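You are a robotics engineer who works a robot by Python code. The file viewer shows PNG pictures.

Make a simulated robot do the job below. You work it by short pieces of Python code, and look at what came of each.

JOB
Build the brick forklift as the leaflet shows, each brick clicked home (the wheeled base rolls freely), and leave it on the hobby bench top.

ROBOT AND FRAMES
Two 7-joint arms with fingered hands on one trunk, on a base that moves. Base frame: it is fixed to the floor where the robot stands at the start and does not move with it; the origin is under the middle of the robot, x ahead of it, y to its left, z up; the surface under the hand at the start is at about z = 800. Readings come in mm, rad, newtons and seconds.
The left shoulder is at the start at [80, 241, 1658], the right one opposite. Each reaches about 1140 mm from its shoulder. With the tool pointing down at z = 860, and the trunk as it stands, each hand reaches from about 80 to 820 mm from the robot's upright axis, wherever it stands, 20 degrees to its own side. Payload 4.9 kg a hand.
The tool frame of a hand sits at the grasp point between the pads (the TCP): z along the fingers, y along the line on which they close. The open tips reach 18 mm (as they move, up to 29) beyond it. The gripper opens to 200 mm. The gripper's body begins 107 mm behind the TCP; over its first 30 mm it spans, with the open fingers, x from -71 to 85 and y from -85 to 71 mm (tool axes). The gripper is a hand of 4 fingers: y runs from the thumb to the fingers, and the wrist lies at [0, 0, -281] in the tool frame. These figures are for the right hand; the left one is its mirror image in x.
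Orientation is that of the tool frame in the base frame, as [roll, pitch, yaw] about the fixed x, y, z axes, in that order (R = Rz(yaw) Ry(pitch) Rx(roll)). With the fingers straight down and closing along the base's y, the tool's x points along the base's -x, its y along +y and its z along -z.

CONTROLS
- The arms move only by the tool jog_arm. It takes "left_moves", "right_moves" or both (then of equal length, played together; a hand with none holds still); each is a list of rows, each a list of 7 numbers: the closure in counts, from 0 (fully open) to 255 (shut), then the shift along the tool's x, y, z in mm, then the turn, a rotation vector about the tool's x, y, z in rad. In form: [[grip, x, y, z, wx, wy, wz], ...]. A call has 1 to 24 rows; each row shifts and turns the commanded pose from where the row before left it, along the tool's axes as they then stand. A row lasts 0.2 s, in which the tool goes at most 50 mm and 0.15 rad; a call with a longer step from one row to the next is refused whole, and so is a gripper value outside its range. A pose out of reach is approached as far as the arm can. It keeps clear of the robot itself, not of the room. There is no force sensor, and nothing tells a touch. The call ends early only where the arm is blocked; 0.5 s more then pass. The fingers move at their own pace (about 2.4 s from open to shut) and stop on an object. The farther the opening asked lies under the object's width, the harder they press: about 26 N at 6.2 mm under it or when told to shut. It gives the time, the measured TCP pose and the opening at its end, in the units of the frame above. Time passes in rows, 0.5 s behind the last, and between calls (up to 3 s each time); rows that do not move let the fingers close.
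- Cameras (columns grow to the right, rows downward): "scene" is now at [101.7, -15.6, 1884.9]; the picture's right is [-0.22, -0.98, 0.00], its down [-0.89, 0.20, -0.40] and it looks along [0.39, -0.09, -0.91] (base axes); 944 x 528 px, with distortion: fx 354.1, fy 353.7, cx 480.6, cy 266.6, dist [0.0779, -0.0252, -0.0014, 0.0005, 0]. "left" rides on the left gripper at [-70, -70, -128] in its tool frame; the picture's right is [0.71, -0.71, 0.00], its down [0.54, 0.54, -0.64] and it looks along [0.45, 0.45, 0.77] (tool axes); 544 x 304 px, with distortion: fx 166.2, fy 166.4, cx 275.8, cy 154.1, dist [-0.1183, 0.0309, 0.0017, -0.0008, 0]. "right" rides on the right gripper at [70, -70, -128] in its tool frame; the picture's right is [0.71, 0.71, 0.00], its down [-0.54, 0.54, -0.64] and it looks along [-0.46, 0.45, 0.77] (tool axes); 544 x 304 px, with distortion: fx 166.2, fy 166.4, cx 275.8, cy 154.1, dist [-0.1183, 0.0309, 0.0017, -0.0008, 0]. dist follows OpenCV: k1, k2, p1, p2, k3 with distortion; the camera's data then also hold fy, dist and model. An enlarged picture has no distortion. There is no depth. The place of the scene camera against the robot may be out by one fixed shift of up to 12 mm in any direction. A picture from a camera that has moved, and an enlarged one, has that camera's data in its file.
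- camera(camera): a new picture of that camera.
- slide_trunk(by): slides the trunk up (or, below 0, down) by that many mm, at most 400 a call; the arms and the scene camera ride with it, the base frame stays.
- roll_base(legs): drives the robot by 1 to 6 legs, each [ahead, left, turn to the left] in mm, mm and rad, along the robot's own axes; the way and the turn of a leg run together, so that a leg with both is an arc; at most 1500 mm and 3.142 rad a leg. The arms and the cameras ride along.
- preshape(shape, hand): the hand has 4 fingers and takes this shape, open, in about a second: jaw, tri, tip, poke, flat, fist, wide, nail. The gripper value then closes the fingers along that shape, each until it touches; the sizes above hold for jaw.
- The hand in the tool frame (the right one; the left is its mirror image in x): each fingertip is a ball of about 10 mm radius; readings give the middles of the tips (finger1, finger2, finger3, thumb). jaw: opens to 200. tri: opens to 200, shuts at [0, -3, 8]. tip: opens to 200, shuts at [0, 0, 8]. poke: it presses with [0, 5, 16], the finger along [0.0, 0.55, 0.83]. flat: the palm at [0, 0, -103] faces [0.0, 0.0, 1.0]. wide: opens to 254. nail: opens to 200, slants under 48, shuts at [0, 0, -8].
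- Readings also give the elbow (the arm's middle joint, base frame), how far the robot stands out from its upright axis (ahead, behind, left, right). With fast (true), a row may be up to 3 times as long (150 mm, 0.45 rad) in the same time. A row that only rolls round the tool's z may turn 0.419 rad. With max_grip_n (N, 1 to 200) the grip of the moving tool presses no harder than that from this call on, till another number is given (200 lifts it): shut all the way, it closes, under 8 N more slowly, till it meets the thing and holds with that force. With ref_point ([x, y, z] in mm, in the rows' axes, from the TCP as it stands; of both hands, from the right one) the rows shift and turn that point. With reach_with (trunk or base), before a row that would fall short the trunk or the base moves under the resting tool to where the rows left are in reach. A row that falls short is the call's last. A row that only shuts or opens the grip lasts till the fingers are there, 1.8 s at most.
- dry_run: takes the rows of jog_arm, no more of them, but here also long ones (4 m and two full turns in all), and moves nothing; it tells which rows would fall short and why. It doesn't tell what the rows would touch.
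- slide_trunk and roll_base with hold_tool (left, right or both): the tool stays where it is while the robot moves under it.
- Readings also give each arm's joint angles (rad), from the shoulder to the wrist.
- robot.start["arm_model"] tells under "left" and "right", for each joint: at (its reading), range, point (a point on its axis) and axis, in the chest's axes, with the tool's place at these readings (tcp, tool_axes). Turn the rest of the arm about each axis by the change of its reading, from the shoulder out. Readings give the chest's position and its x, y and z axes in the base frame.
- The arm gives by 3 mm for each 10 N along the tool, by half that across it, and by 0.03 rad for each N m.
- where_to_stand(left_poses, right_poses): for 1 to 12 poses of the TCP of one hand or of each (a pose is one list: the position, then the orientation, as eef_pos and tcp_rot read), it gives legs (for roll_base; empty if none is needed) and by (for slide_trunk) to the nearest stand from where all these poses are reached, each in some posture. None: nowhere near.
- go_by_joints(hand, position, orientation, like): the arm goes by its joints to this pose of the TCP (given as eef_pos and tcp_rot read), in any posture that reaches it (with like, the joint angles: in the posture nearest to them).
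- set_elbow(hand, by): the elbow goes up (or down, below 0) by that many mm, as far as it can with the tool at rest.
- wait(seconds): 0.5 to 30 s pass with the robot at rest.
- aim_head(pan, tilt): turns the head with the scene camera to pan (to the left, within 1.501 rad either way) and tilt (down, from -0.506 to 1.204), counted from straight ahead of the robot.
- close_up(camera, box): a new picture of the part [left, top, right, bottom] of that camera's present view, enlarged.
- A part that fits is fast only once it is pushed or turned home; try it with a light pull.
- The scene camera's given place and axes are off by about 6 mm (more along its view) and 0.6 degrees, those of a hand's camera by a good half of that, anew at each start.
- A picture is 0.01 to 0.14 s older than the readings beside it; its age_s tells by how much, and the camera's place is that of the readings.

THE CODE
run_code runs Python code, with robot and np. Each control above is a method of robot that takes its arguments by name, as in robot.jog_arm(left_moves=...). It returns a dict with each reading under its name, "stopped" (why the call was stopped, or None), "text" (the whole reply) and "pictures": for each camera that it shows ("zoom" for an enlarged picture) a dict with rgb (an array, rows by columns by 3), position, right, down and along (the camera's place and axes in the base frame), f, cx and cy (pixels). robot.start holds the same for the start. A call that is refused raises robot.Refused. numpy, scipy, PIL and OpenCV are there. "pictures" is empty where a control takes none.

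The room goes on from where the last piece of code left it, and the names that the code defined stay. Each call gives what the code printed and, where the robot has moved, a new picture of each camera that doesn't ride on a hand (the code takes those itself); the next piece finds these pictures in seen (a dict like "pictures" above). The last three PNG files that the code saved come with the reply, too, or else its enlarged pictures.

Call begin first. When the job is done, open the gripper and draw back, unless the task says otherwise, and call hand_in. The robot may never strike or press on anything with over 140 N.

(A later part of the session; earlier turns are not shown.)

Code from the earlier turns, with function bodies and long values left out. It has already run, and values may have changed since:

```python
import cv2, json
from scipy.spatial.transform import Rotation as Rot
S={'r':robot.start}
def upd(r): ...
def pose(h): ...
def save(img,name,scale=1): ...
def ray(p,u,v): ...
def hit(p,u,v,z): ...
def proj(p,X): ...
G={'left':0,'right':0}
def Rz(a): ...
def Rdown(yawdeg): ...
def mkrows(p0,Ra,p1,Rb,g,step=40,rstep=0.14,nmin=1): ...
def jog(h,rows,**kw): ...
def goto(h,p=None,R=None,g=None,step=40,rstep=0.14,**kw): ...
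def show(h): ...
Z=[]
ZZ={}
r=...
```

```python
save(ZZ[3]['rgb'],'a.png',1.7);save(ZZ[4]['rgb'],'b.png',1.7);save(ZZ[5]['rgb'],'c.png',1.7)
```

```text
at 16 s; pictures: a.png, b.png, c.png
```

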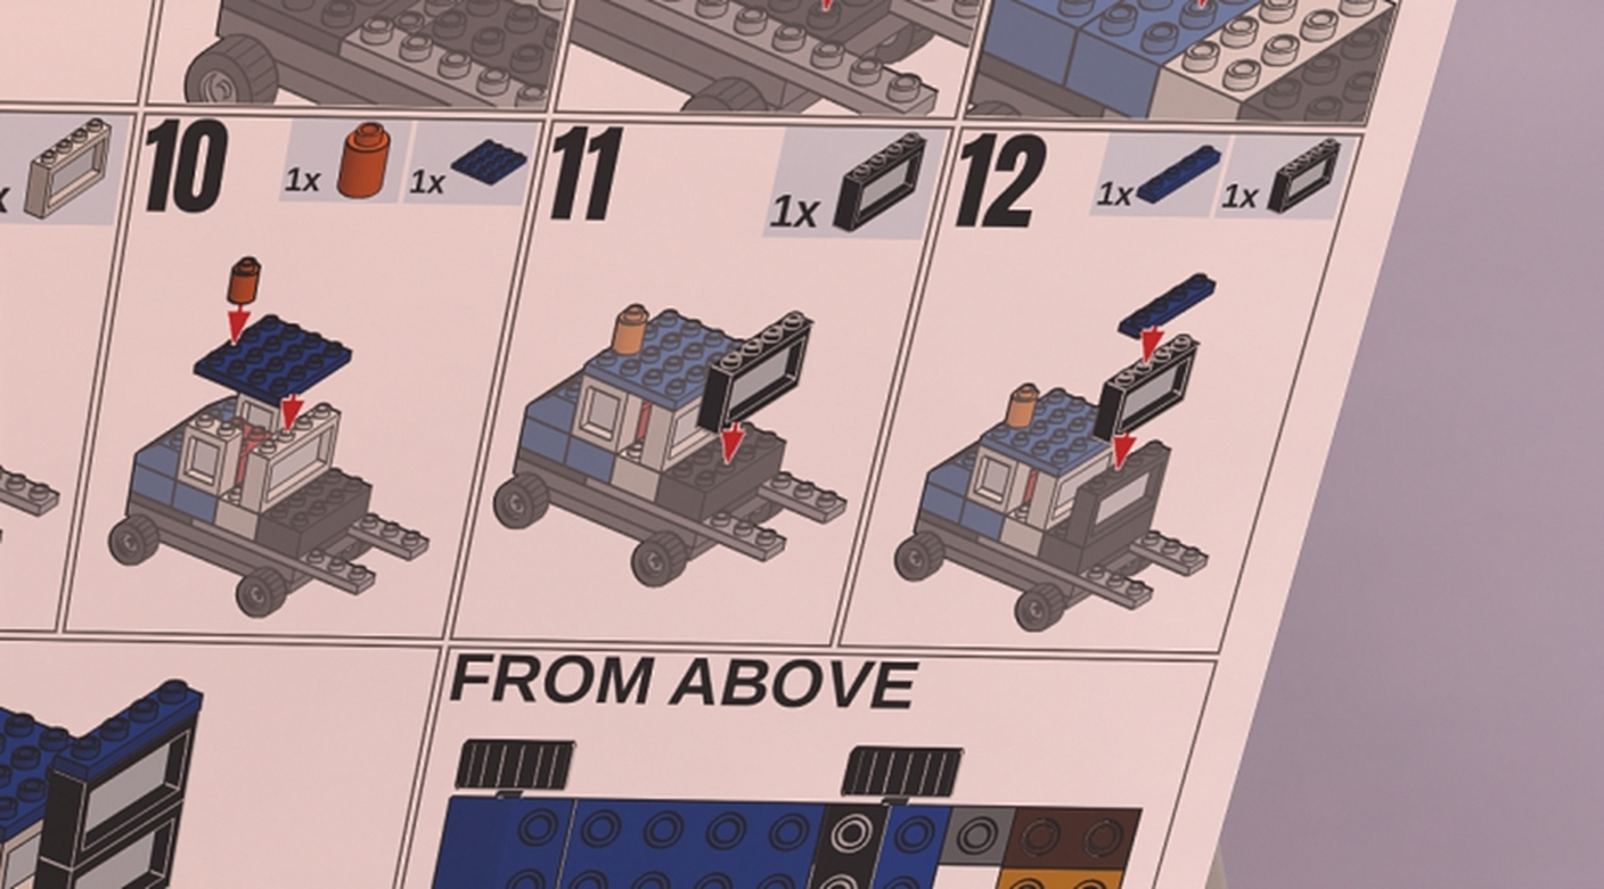

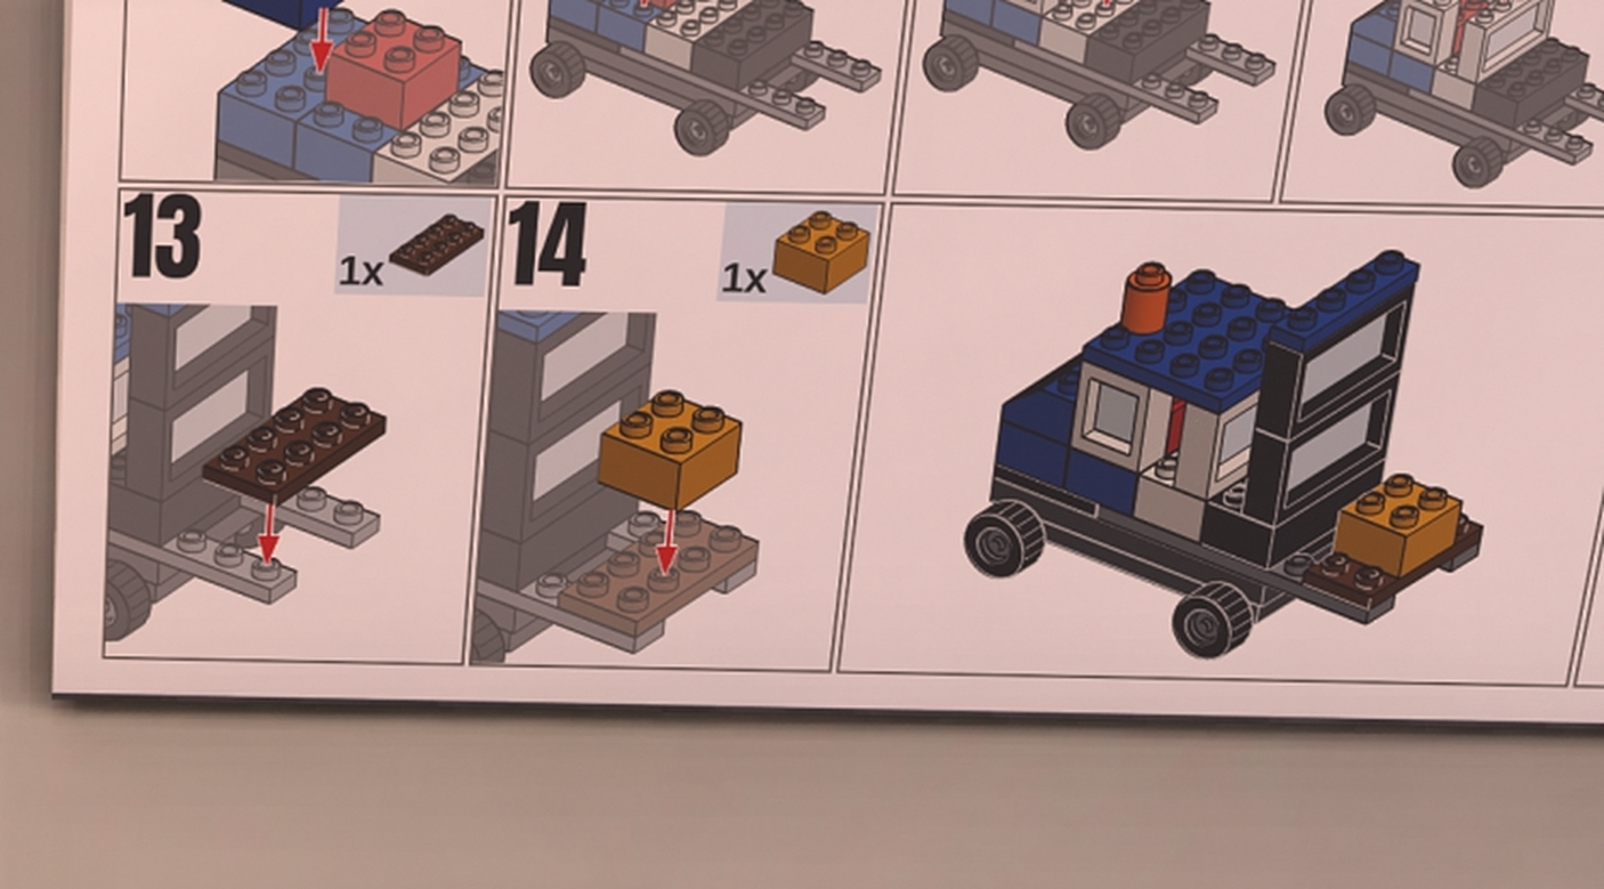

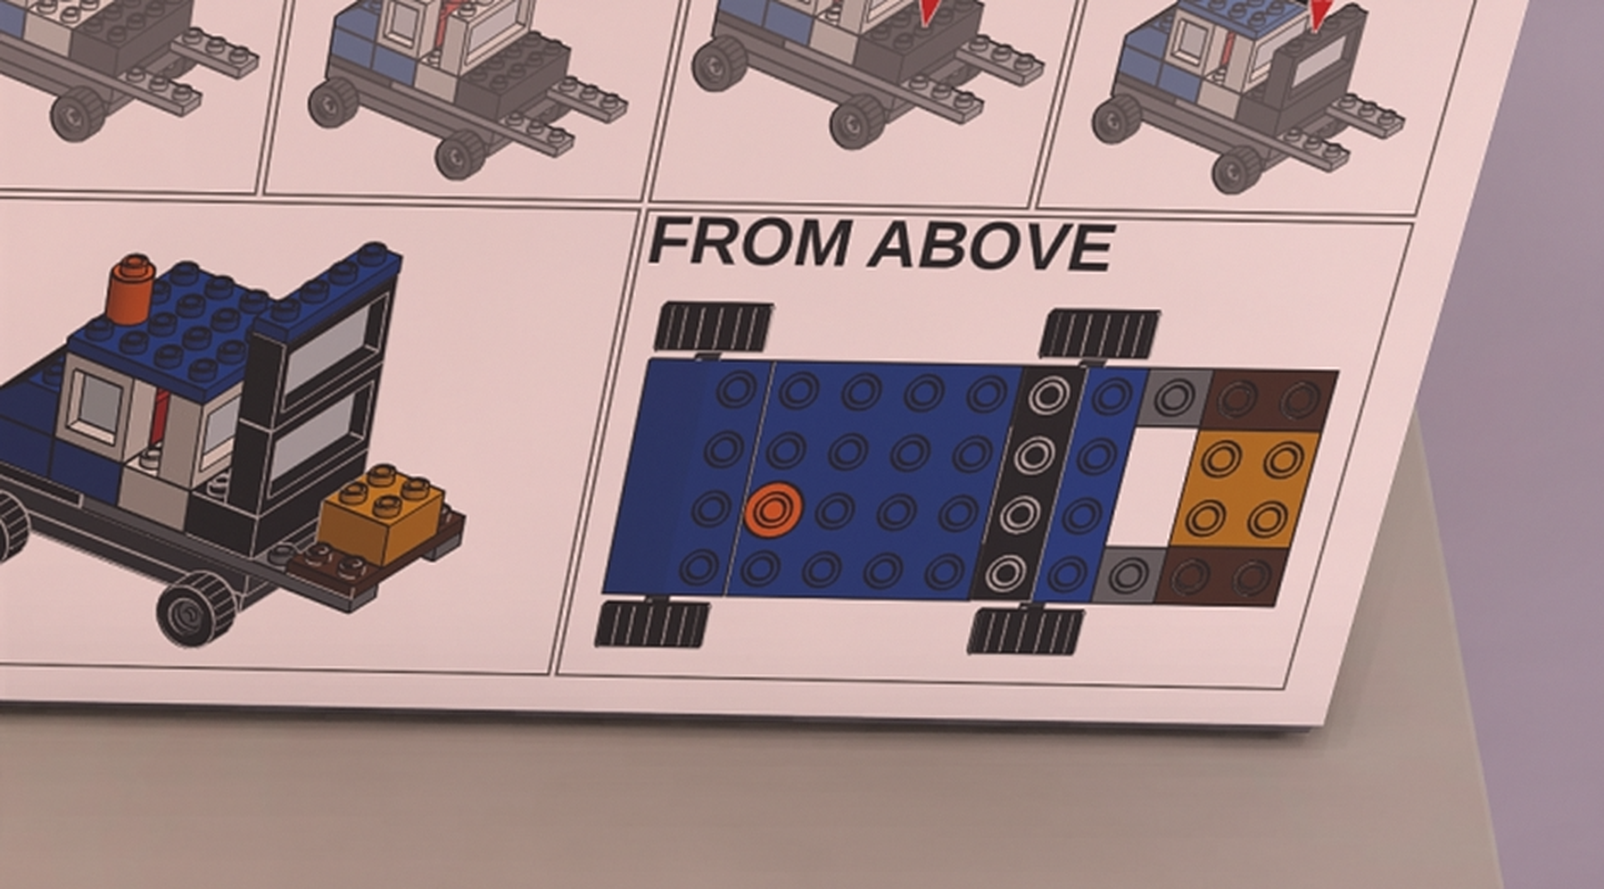

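```python
import time, os
print(os.cpu_count(), cv2.__version__)
p=robot.start['pictures']['scene']
P0={'brown':(337.5,235,6),'blackB':(368,236,19),'slope':(342.5,265,19),'greyL':(335,292.5,6),'black24':(388,291.5,6),'red':(392,257,19),'orange':(412,216.5,19),'blue1':(418.5,240.5,19),'wwin4':(421,259.5,38),'whiteB':(433.5,283.5,19),'roof':(452,238.5,6),'bwin1':(457,266,38),'blue14':(469.5,302.5,6),'wwinA':(482.5,236.5,38),'bwin2':(490,254,38),'blue2':(488.5,280.5,19),'greyR':(512.5,248.5,6),'black34':(516,281,6),'base':(553,287,35),'yellow':(567,244.5,19),'wwinB':(591,283,38)}
PP={k:hit(p,u,v,800+h) for k,(u,v,h) in P0.items()}
for k,v in PP.items(): print(k,v)
AM=robot.start['arm_model']
def chest():
    r=S['r']; return np.array(r['chest position']), np.array(r['chest axes']).T
def fk(h,q,ch=None):
    m=AM[h]; R=np.eye(3); t=np.zeros(3); pts=[]
    for i in range(7):
        a=np.array(m['axis'][i]); a=a/np.linalg.norm(a); c=np.array(m['point'][i])
        pts.append(R@c+t)
        Ri=Rot.from_rotvec(a*(q[i]-m['at'][i])).as_matrix()
        t=R@(c-Ri@c)+t; R=R@Ri
    cp,cR=chest() if ch is None else ch
    return cR@(R@np.array(m['tcp'])+t)+cp, cR@R@np.array(m['tool_axes']).T, np.array(pts)@cR.T+cp
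for h in ['left','right']:
    print(fk(h,S['r'][h+'_joint angles'])[:2],pose(h))
r=upd(robot.slide_trunk(by=100,hold_tool='both')); print(r['text'])
```

```text
2 4.12.0
brown [790.55 331.27 806.  ]
blackB [756.66 228.25 819.  ]
slope [666.28 318.78 819.  ]
greyL [581.1  352.17 806.  ]
black24 [547.34 188.82 806.  ]
red [660.38 159.32 819.  ]
orange [801.49  72.08 819.  ]
blue1 [702.74  64.57 819.  ]
wwin4 [620.98  65.88 838.  ]
whiteB [537.1   41.36 819.  ]
roof [692.7  -48.05 806.  ]
bwin1 [572.55 -43.83 838.  ]
blue14 [453.09 -58.89 806.  ]
wwinA [ 660.21 -148.39  838.  ]
bwin2 [ 591.11 -157.92  838.  ]
blue2 [ 508.26 -133.8   819.  ]
greyR [ 609.46 -241.78  806.  ]
black34 [ 491.77 -222.55  806.  ]
base [ 436.14 -325.18  835.  ]
yellow [ 577.35 -421.41  819.  ]
wwinB [ 422.16 -444.05  838.  ]
(array([ 446.15,  562.5 , 1102.5 ]), array([[-1.  ,  0.  ,  0.01],
       [ 0.  ,  1.  , -0.  ],
       [-0.01, -0.  , -1.  ]])) (array([ 450.5,  560. , 1100.8]), array([[-1.  , -0.  ,  0.01],
       [-0.  ,  1.  ,  0.  ],
       [-0.01,  0.  , -1.  ]]))
(array([ 324.65, -619.2 , 1105.46]), array([[-1.,  0.,  0.],
       [ 0.,  1.,  0.],
       [-0.,  0., -1.]])) (array([ 329.3, -620.2, 1103.1]), array([[-1.,  0., -0.],
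       [ 0.,  1.,  0.],
       [ 0.,  0., -1.]]))
time: 17.9
left_eef_pos: [449.9, 560.0, 1099.0]
left_tcp_rot: [3.141, 0.006, -3.141]
left_opening: 199.8
left_shape: jaw
left_fingertips: [[-110.3, -0.7, 8.5], [0.4, 110.1, 7.3], [110.0, -0.4, 8.7], [0.1, -109.8, 8.7]]
left_joint angles: [-0.346, 0.904, 1.553, 2.054, -0.958, -1.876, -0.035]
left_elbow: [426.0, 158.9, 1279.9]
right_eef_pos: [329.2, -619.2, 1103.0]
right_tcp_rot: [3.139, -0.001, -3.142]
right_opening: 199.9
right_shape: jaw
right_fingertips: [[109.1, 0.2, 8.0], [0.6, 108.7, 8.0], [-109.5, 0.1, 7.8], [-0.5, -109.8, 7.3]]
right_joint angles: [1.784, 1.864, -2.243, 2.155, 1.454, -0.853, -1.258]
right_elbow: [20.4, -671.8, 1660.4]
trunk travel left (down, up): [-575.0, 265.0]
robot x, y, heading: [0.7, -0.4, -0.003]
stands out: [570.0, 300.0, 681.0, 747.0]
chest position: [3.5, -3.6, 1555.5]
chest axes: [[1.0, 0.0, -0.0028], [0.0, 1.0, 0.0016], [0.0028, -0.0016, 1.0]]
head pan, tilt: [-0.222, 1.15]
at 18 s; pictures: scene
```

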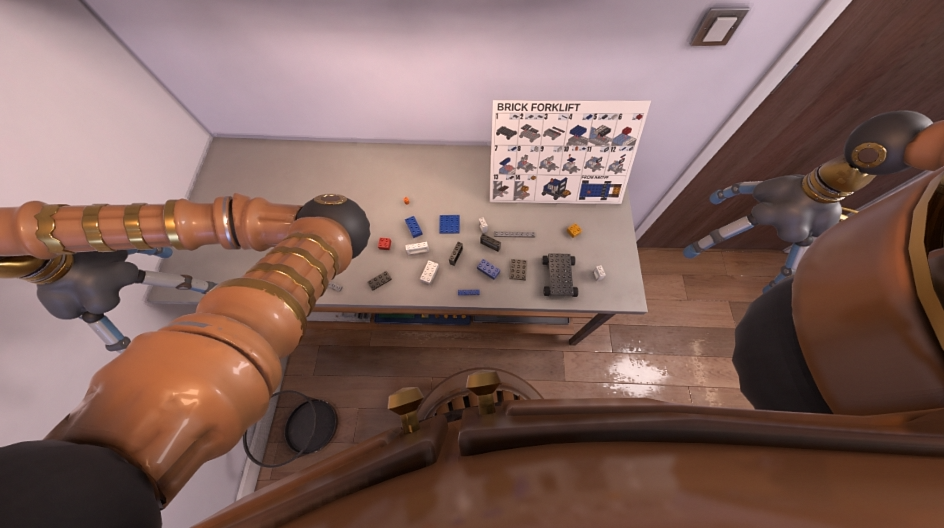

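```python
r=goto('left',[600,200,1020],Rdown(0)); print(r['left_joint angles'],r['left_elbow'])
def grip(h,g,n=1,**kw):
    G[h]=g
    return jog(h,[[g,0,0,0,0,0,0]]*n,**kw)
TAB={}
for sh in ['tip','nail']:
    r=upd(robot.preshape(shape=sh,hand='left')); G['left']=0
    for g in [0,80,140,170,190,200,210,220,230,240,255]:
        r=grip('left',g,2); TAB[sh,g]=(r['left_opening'],r['left_fingertips']); print(sh,g,r['left_opening'],r['left_fingertips'],r['time'])
r=robot.camera(camera='left'); save(r['pictures']['left']['rgb'],'left.png',2)
r=robot.close_up(camera='left',box=[200,105,350,200]); save(r['pictures']['zoom']['rgb'],'z.png',2); print(r['pictures']['zoom']['rgb'].shape, r['pictures']['zoom']['f'])
```

```text
[-1.072, 1.126, 1.817, 1.878, -1.072, -1.489, 0.689] [305.3, -92.8, 1353.8]
tip 0 199.5 [[-145.8, 0.0, -13.5], [0.4, 110.1, 7.3], [145.3, -0.4, -13.4], [0.1, -109.8, 8.7]] 22.5
tip 80 136.7 [[-146.5, 0.6, -14.1], [-0.1, 78.8, 7.6], [145.3, -0.4, -13.4], [-0.2, -78.7, 8.2]] 24.7
tip 140 90.3 [[-147.6, 0.5, -14.3], [0.2, 54.5, 7.4], [144.3, -0.6, -12.9], [0.3, -54.3, 7.6]] 26.3
tip 170 67.3 [[-147.6, 0.5, -14.3], [-0.4, 42.7, 7.6], [145.2, 0.1, -11.4], [-0.2, -43.0, 8.1]] 27.9
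tip 190 49.3 [[-145.6, 0.3, -12.8], [-0.1, 30.1, 5.8], [143.8, -0.1, -10.2], [-0.3, -32.4, 7.3]] 29.1
tip 200 44.0 [[-145.2, -0.1, -13.7], [0.7, 31.3, 8.8], [146.1, 0.3, -12.9], [0.1, -30.9, 8.0]] 30.4
tip 210 36.5 [[-145.2, -0.1, -13.7], [-0.1, 27.3, 8.3], [146.1, 0.3, -12.9], [-0.1, -27.1, 7.5]] 32.0
tip 220 27.7 [[-143.5, 0.2, -11.2], [-0.2, 21.8, 7.1], [143.0, -0.2, -11.2], [0.7, -23.0, 8.0]] 33.5
tip 230 18.1 [[-145.3, 0.4, -13.4], [0.1, 18.7, 8.2], [145.3, 0.4, -12.4], [-0.4, -18.8, 7.1]] 35.4
tip 240 11.0 [[-141.8, -0.2, -10.7], [-0.2, 11.8, 5.0], [140.5, 0.0, -9.0], [-0.4, -13.7, 7.0]] 36.9
tip 255 0.2 [[-139.5, -0.7, -8.0], [0.5, 7.0, 8.6], [134.7, -0.1, -3.3], [-0.4, -5.0, 6.8]] 38.0
nail 0 198.7 [[-144.5, 0.0, -11.8], [-0.2, 109.0, 7.6], [144.9, -0.2, -11.7], [0.5, -109.9, 8.2]] 39.6
nail 80 138.0 [[-145.9, 0.1, -13.1], [-0.3, 77.7, 7.5], [145.9, -0.6, -13.5], [0.2, -78.8, 7.9]] 41.7
nail 140 89.4 [[-145.9, 0.1, -13.1], [0.1, 53.8, 8.0], [147.3, 0.1, -13.8], [0.4, -53.7, 8.5]] 43.5
nail 170 67.4 [[-142.5, 0.1, -9.9], [-0.1, 41.1, 4.0], [145.2, 0.4, -12.7], [-0.1, -42.7, 3.5]] 44.8
nail 190 51.5 [[-145.0, -0.4, -13.2], [1.2, 35.1, -6.6], [141.0, -0.1, -7.6], [0.0, -35.4, -6.2]] 46.5
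nail 200 41.4 [[-144.3, -0.3, -12.3], [0.4, 30.5, -8.1], [141.3, 0.0, -8.8], [-0.3, -31.5, -8.0]] 47.6
nail 210 35.1 [[-144.5, -0.1, -10.8], [-0.1, 26.3, -8.5], [146.1, 0.3, -14.1], [0.1, -26.4, -7.6]] 48.9
nail 220 28.2 [[-142.5, -0.1, -9.9], [-0.1, 23.2, -8.2], [146.1, 0.3, -14.1], [0.1, -24.0, -8.4]] 50.0
nail 230 19.6 [[-142.1, 0.9, -8.8], [-0.1, 17.1, -9.9], [144.9, 0.1, -13.5], [0.2, -17.3, -9.3]] 51.1
nail 240 11.6 [[-143.8, 0.4, -10.8], [-0.5, 15.4, -8.5], [145.5, -0.4, -11.6], [-0.1, -15.4, -7.6]] 52.3
nail 255 0.1 [[-128.4, -0.9, 0.6], [0.2, 7.4, -9.1], [134.0, 0.3, -3.5], [0.1, -5.9, -9.1]] 53.6
(307, 544, 3) 519.6
at 54 s; pictures: scene, left.png, z.png
```

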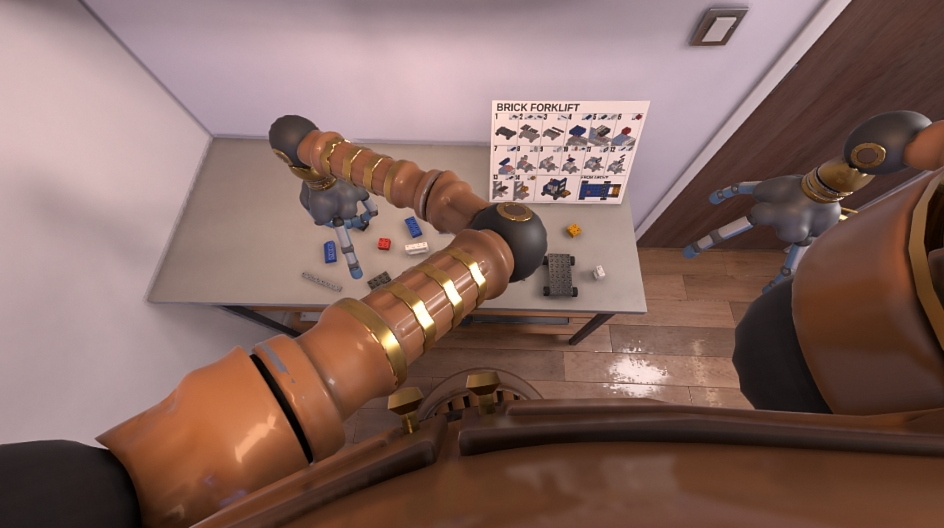

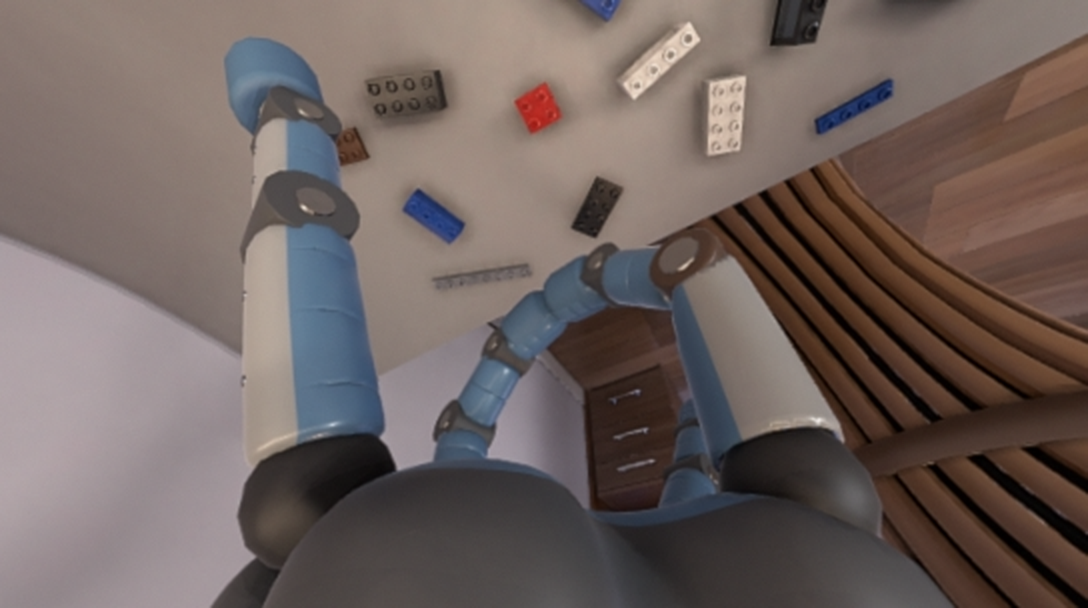

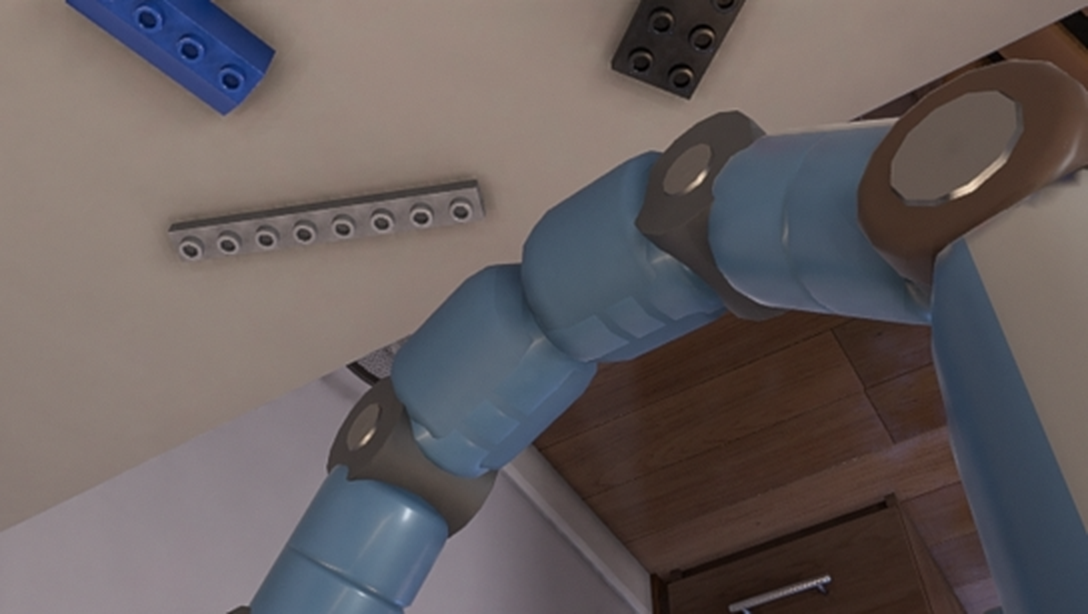

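```python
from scipy.optimize import least_squares
def lims(h): return np.array(AM[h]['range'])
def ik(h,p,R,q0,w_el=None,ch=None):
    L=lims(h)
    def f(q):
        a,B,pts=fk(h,q,ch)
        e=[(a-p)/10,Rot.from_matrix(B@R.T).as_rotvec()*30]
        e.append((q-q0)*0.02)
        return np.concatenate(e)
    s=least_squares(f,np.clip(q0,L[:,0]+.011,L[:,1]-.011),bounds=(L[:,0]+.01,L[:,1]-.01),max_nfev=40)
    a,B,pts=fk(h,s.x,ch)
    return s.x,np.linalg.norm(a-p),pts
def postures(h,p,R,n=25,seed=0):
    L=lims(h); rng=np.random.default_rng(seed); out=[]
    for i in range(n):
        q,e,pts=ik(h,np.array(p,float),R,rng.uniform(L[:,0]*.8+L[:,1]*.2*0,L[:,1]*.8))
        if e<1: out.append((np.min(np.minimum(q-L[:,0],L[:,1]-q)),q,pts[3]))
    out.sort(key=lambda t:-t[0]); return out
for h,p in [('left',[600,200,900]),('right',[450,-320,900])]:
    for m,q,el in postures(h,p,Rdown(0),20): print(h,round(m,2),q,el)
```

```text
left 0.55 [-1.09  0.86  1.8   1.65  2.31  1.45 -2.27] [ 268.5   -37.56 1257.28]
left 0.53 [-1.1   0.83  1.78  1.65 -0.81 -1.48  0.9 ] [ 262.3   -31.5  1248.09]
left 0.47 [ 0.79  1.2  -2.09  1.65 -2.03  1.12 -0.5 ] [ 392.89  501.72 1376.21]
left 0.25 [ 0.91  0.36 -1.27  1.65  0.35 -1.75  1.97] [ 214.32  348.63 1144.42]
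left 0.24 [ 0.86  0.31 -1.16  1.65  0.3  -1.77  1.92] [ 208.12  329.42 1137.75]
left 0.2 [-0.21  0.16  0.16  1.65 -0.02 -1.81  1.62] [ 189.65  221.2  1122.87]
left 0.2 [-0.07  0.16 -0.01  1.65  0.   -1.81  1.65] [ 190.27  230.63 1122.78]
left 0.18 [-0.71  1.47  2.39  1.65 -1.34 -0.78  0.49] [ 431.01  -30.86 1481.21]
left 0.12 [-0.66  1.51  2.45  1.65 -1.38 -0.71  0.47] [ 445.05  -16.15 1499.18]
left 0.01 [-1.    0.31  1.16  1.65  2.85  1.77 -1.77] [ 193.4   129.53 1137.07]
left 0.01 [ 0.85  0.31 -1.15  1.65 -2.85  1.77 -1.23] [ 207.45  327.2  1137.06]
right 0.4 [ 1.46  0.96 -2.16  2.01 -2.38  1.4   2.38] [ 152.45 -591.48 1280.54]
right 0.35 [ 1.35  1.09 -2.22  2.01  0.83 -1.28 -0.64] [ 194.62 -612.83 1326.5 ]
right 0.29 [-1.44 -0.67  1.06  2.   -2.57  1.62  2.1 ] [  80.84 -509.08 1193.34]
right 0.24 [-0.78  1.27  2.32  2.01  2.23  1.08  0.06] [ 396.15   29.99 1397.  ]
right 0.22 [-1.08 -0.37  0.99  2.    0.31 -1.79 -1.38] [  43.03 -383.83 1130.91]
right 0.17 [-0.62 -0.22  0.69  2.    0.14 -1.83 -1.6 ] [  41.03 -302.81 1112.72]
right 0.16 [-0.3  -0.18  0.44  2.    0.08 -1.84 -1.68] [  43.92 -272.92 1109.59]
right 0.16 [ 0.61 -0.17 -0.35  2.01 -0.06 -1.84 -1.85] [  56.22 -210.47 1109.24]
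right 0.16 [ 0.27 -0.16 -0.06  2.   -0.01 -1.85 -1.79] [  50.75 -233.19 1108.38]
right 0.15 [ 1.66 -0.49 -1.05  2.01  2.71  1.73  0.83] [ 132.26  -54.62 1153.17]
right 0.12 [-1.21 -0.46  1.04  2.   -2.74  1.75  1.86] [  49.91 -424.35 1145.81]
right 0.05 [-0.91  1.14  2.24  2.   -0.85 -1.23 -2.95] [ 347.48   46.72 1345.57]
right 0.01 [ 1.86 -0.69 -1.06  2.01  2.56  1.61  0.63] [ 189.19    2.23 1198.07]
right 0.01 [-1.03 -0.35  0.97  2.   -2.85  1.8   1.73] [  41.88 -372.86 1127.58]
right 0.01 [-1.03 -0.35  0.97  2.   -2.85  1.8   1.73] [  41.88 -372.86 1127.58]
at 54 s; pictures: none, as the robot has not moved
```

```python
def rpy(R): return [float(x) for x in Rot.from_matrix(R).as_euler('xyz')]
def byj(h,p,R,like):
    q,e,pts=ik(h,np.array(p,float),R,np.array(like,float)); print('ik',q,round(e,2),pts[3])
    r=upd(robot.go_by_joints(hand=h,position=[float(x) for x in p],orientation=rpy(R),like=[float(x) for x in q]))
    print(r['stopped'],r[h+'_joint angles'],r[h+'_elbow']); show(h); return r
goto('left',[520,300,1080],Rdown(0))
try:
    byj('left',[520,320,1080],Rdown(90),[0.79,1.2,-2.09,1.65,1.11,-1.12,1.1])
except robot.Refused as e: print(e)
```

```text
ik [ 0.92  2.01 -2.56  1.96  2.56 -0.44  2.99] 45.02 [ 349.69  556.51 1719.03]
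None [-0.906, 1.222, 1.855, 2.142, -1.122, -1.539, 1.845] [367.4, -62.4, 1392.7]
left [519.9, 319.1, 1079.4] [3.141, -0.005, -1.572] open 0.1 t 57.7
at 58 s; pictures: scene
```

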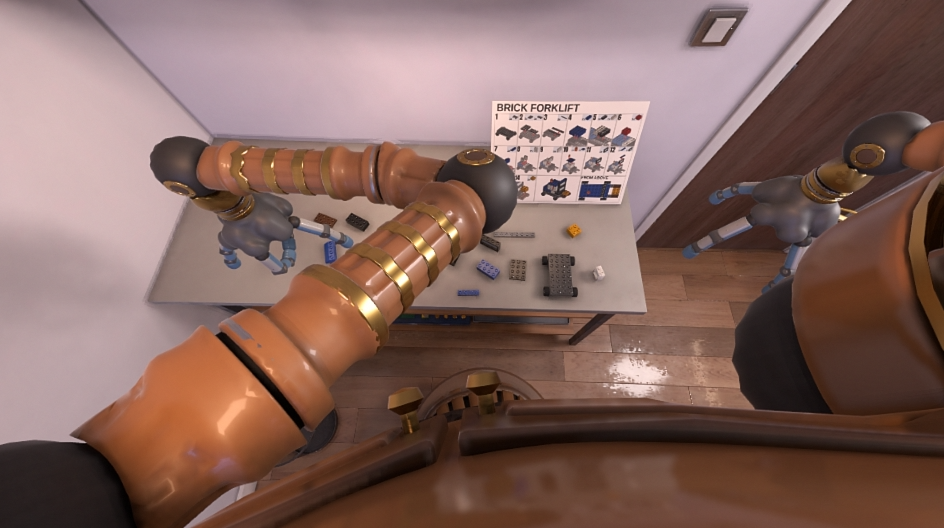

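```python
r=upd(robot.slide_trunk(by=80,hold_tool='both'))
goto('left',[520,300,1040],Rdown(-60))
try:
    byj('left',[540,250,1040],Rdown(-60),[0.79,1.2,-2.09,1.65,1.11,-1.12,1.6])
except robot.Refused as e: print(e)
```

```text
ik [ 0.97  1.31 -2.13  1.93  1.1  -1.16  1.65] 0.0 [ 347.47  570.18 1501.22]
None [1.005, 1.265, -2.107, 1.939, 1.066, -1.213, 1.628] [335.3, 575.8, 1484.2]
left [539.2, 249.2, 1040.3] [-3.136, 0.002, 2.089] open 0.1 t 75.2
at 75 s; pictures: scene
```

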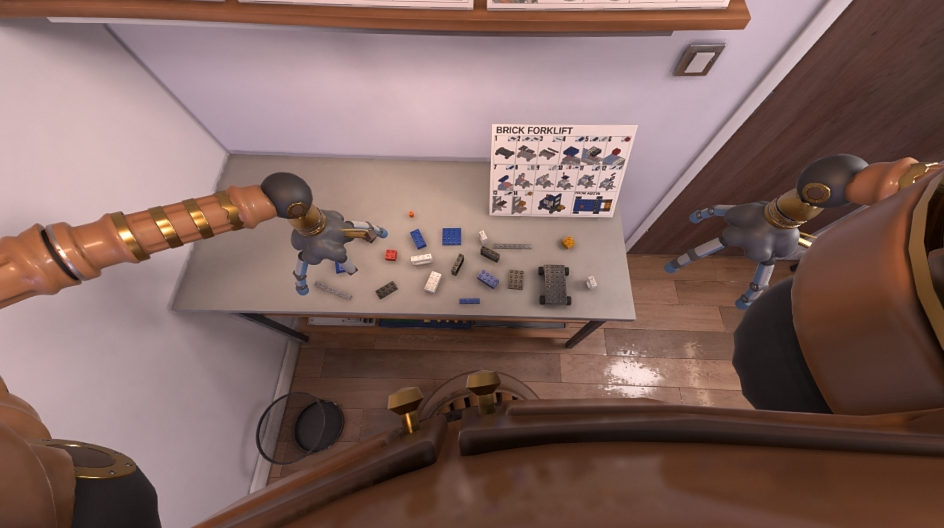

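```python
upd(robot.preshape(shape='tip',hand='right')); G['right']=0
r=goto('right',[400,-360,1000],Rdown(0),g=0)
r=goto('right',[420,-340,900],Rdown(0),g=0); print(r['right_joint angles'],r['right_elbow']); show('right')
def cam(h): return robot.camera(camera=h)['pictures'][h]
def zoom(h,box): 
    return robot.close_up(camera=h,box=[int(round(x)) for x in box])['pictures']['zoom']
p=cam('right'); save(p['rgb'][::-1,::-1],'right.png',2)
u,v=proj(p,PP['base'])[0]; print(u,v)
z=zoom('right',[u-90,v-50,u+90,v+50]); save(z['rgb'][::-1,::-1],'z.png',2); print({k:v for k,v in z.items() if k!='rgb'})
```

```text
[1.319, 1.121, -2.409, 1.89, 0.766, -1.049, -0.571] [202.9, -612.9, 1416.0]
right [416.3, -337.6, 901.7] [3.141, 0.0, -3.141] open 199.4 t 79.8
273.0049697581482 129.59276228075356
{'position': array([ 348.3, -407.8, 1032. ]), 'right': array([-0.71,  0.71,  0.  ]), 'down': array([0.54, 0.54, 0.64]), 'along': array([ 0.45,  0.45, -0.77]), 'f': 473.4, 'cx': 280.3, 'cy': 227.6, 'age_s': 0.047}
at 80 s; pictures: scene, right.png, z.png
```

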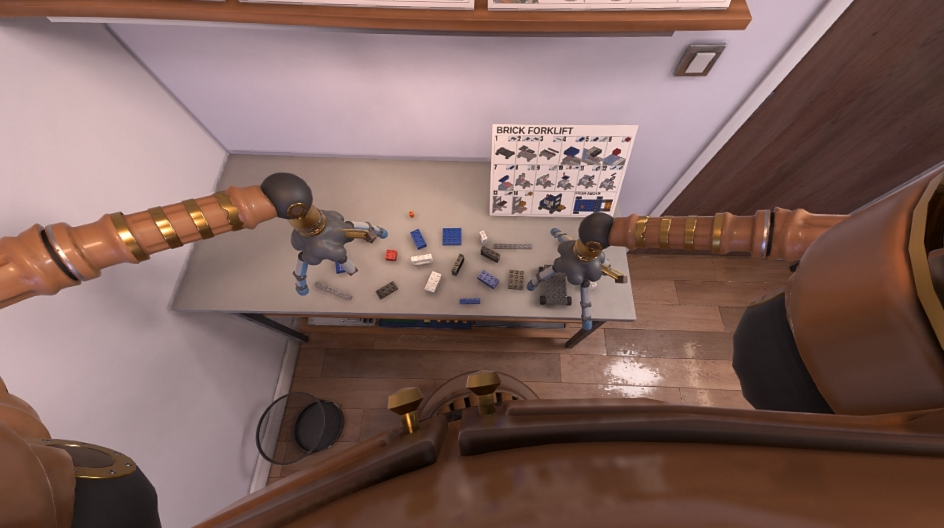

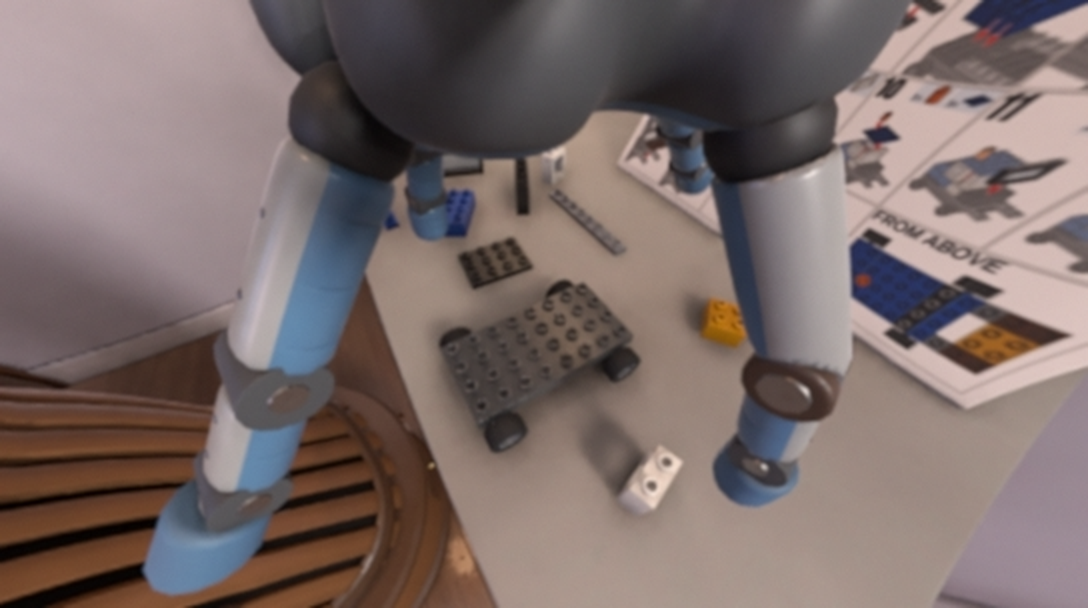

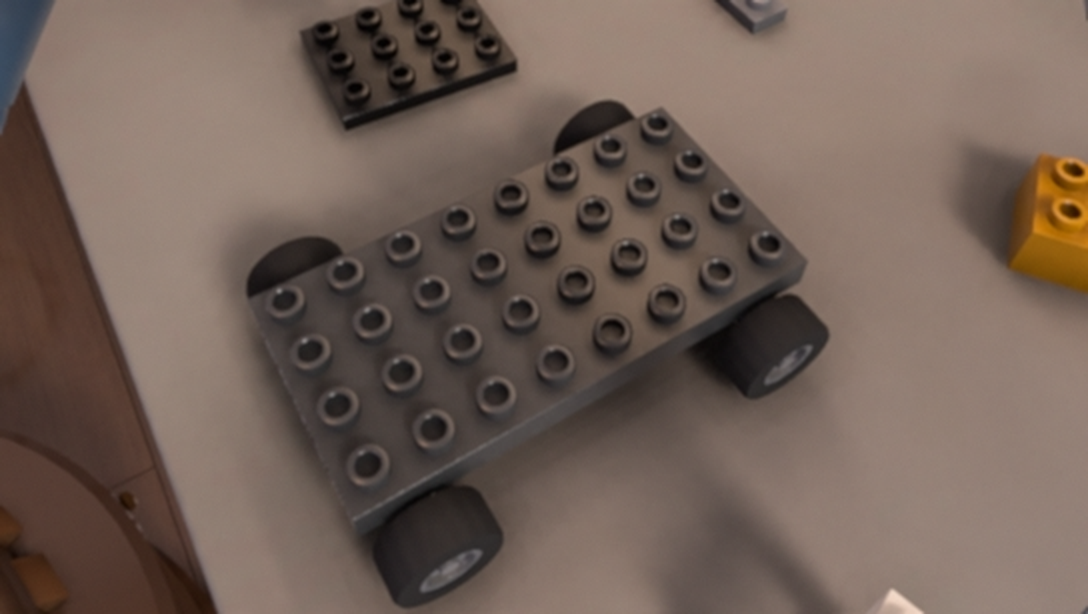

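```python
def wait(s=0.5): return upd(robot.wait(seconds=s))
t0=time.time()
for i in range(3): wait(0.5); show('right')
for d in [[0,0,0],[5,0,0],[1,0,0],[1,0,0],[0.5,0,0],[-0.5,0,0],[-1,0,0],[0,1,0],[0,1,0],[0,-1,0],[0,0,1],[0,0,1],[0,0,-1]]:
    jog('right',[[0,*d,0,0,0]]); print(d,end=' '); show('right'); wait(0.5); print('     ',end=''); show('right')
print(time.time()-t0)
t0=time.time()
z=zoom('right',[u-45,v-25,u+45,v+25]); save(z['rgb'][::-1,::-1],'z.png',2); print(time.time()-t0,z['f'])
```

```text
right [416.7, -337.7, 902.0] [3.141, 0.001, -3.141] open 199.4 t 80.3
right [416.5, -337.8, 902.1] [3.141, 0.001, -3.141] open 199.4 t 80.8
right [416.5, -337.8, 902.1] [3.141, 0.001, -3.141] open 199.4 t 81.3
[0, 0, 0] right [416.5, -337.8, 902.1] [3.141, 0.001, -3.141] open 199.4 t 81.5
     right [416.5, -337.8, 902.1] [3.141, 0.001, -3.141] open 199.4 t 82.0
[5, 0, 0] right [411.7, -337.5, 901.6] [-3.141, 0.002, 3.141] open 199.4 t 82.5
     right [411.8, -337.6, 901.4] [-3.141, 0.0, 3.141] open 199.4 t 83.0
[1, 0, 0] right [411.6, -337.6, 901.5] [-3.141, 0.0, 3.141] open 199.4 t 83.3
     right [411.3, -337.5, 901.6] [-3.141, 0.0, 3.141] open 199.4 t 83.8
[1, 0, 0] right [411.8, -338.2, 901.7] [-3.141, 0.0, 3.141] open 199.4 t 84.3
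     right [411.8, -338.1, 901.7] [-3.141, 0.0, 3.141] open 199.4 t 84.8
[0.5, 0, 0] right [411.7, -338.1, 901.6] [-3.141, 0.0, 3.141] open 199.4 t 85.1
     right [411.8, -338.1, 901.6] [-3.141, 0.0, 3.141] open 199.4 t 85.6
[-0.5, 0, 0] right [411.8, -338.1, 901.6] [-3.141, 0.0, 3.141] open 199.4 t 85.9
     right [411.7, -338.1, 901.6] [-3.141, 0.0, 3.141] open 199.4 t 86.4
[-1, 0, 0] right [412.5, -339.4, 901.9] [-3.141, 0.0, 3.141] open 199.4 t 86.9
     right [412.6, -339.4, 901.9] [-3.141, 0.0, 3.141] open 199.4 t 87.4
[0, 1, 0] right [410.9, -337.5, 903.4] [-3.141, 0.0, 3.141] open 199.4 t 87.9
     right [410.9, -337.6, 903.3] [-3.141, 0.0, 3.141] open 199.4 t 88.4
[0, 1, 0] right [412.8, -337.0, 902.1] [-3.141, 0.0, 3.141] open 199.4 t 88.9
     right [412.8, -337.0, 902.1] [-3.141, 0.0, 3.141] open 199.4 t 89.4
[0, -1, 0] right [412.4, -338.0, 901.8] [-3.141, 0.0, 3.141] open 199.4 t 89.9
     right [412.4, -338.0, 901.8] [-3.141, 0.0, 3.141] open 199.4 t 90.4
[0, 0, 1] right [411.7, -338.4, 902.3] [-3.141, 0.0, 3.141] open 199.4 t 91.1
     right [411.6, -338.5, 902.4] [-3.141, 0.0, 3.141] open 199.4 t 91.6
[0, 0, 1] right [412.7, -337.9, 901.0] [-3.141, 0.0, 3.141] open 199.4 t 92.0
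     right [412.6, -337.8, 901.0] [-3.141, 0.0, 3.141] open 199.4 t 92.5
[0, 0, -1] right [412.6, -337.8, 901.0] [-3.141, 0.0, 3.141] open 199.4 t 92.8
     right [412.6, -337.8, 901.0] [-3.141, 0.0, 3.141] open 199.4 t 93.3
9.143118381500244
0.8531107902526855 984.4
at 93 s; pictures: scene, z.png
```

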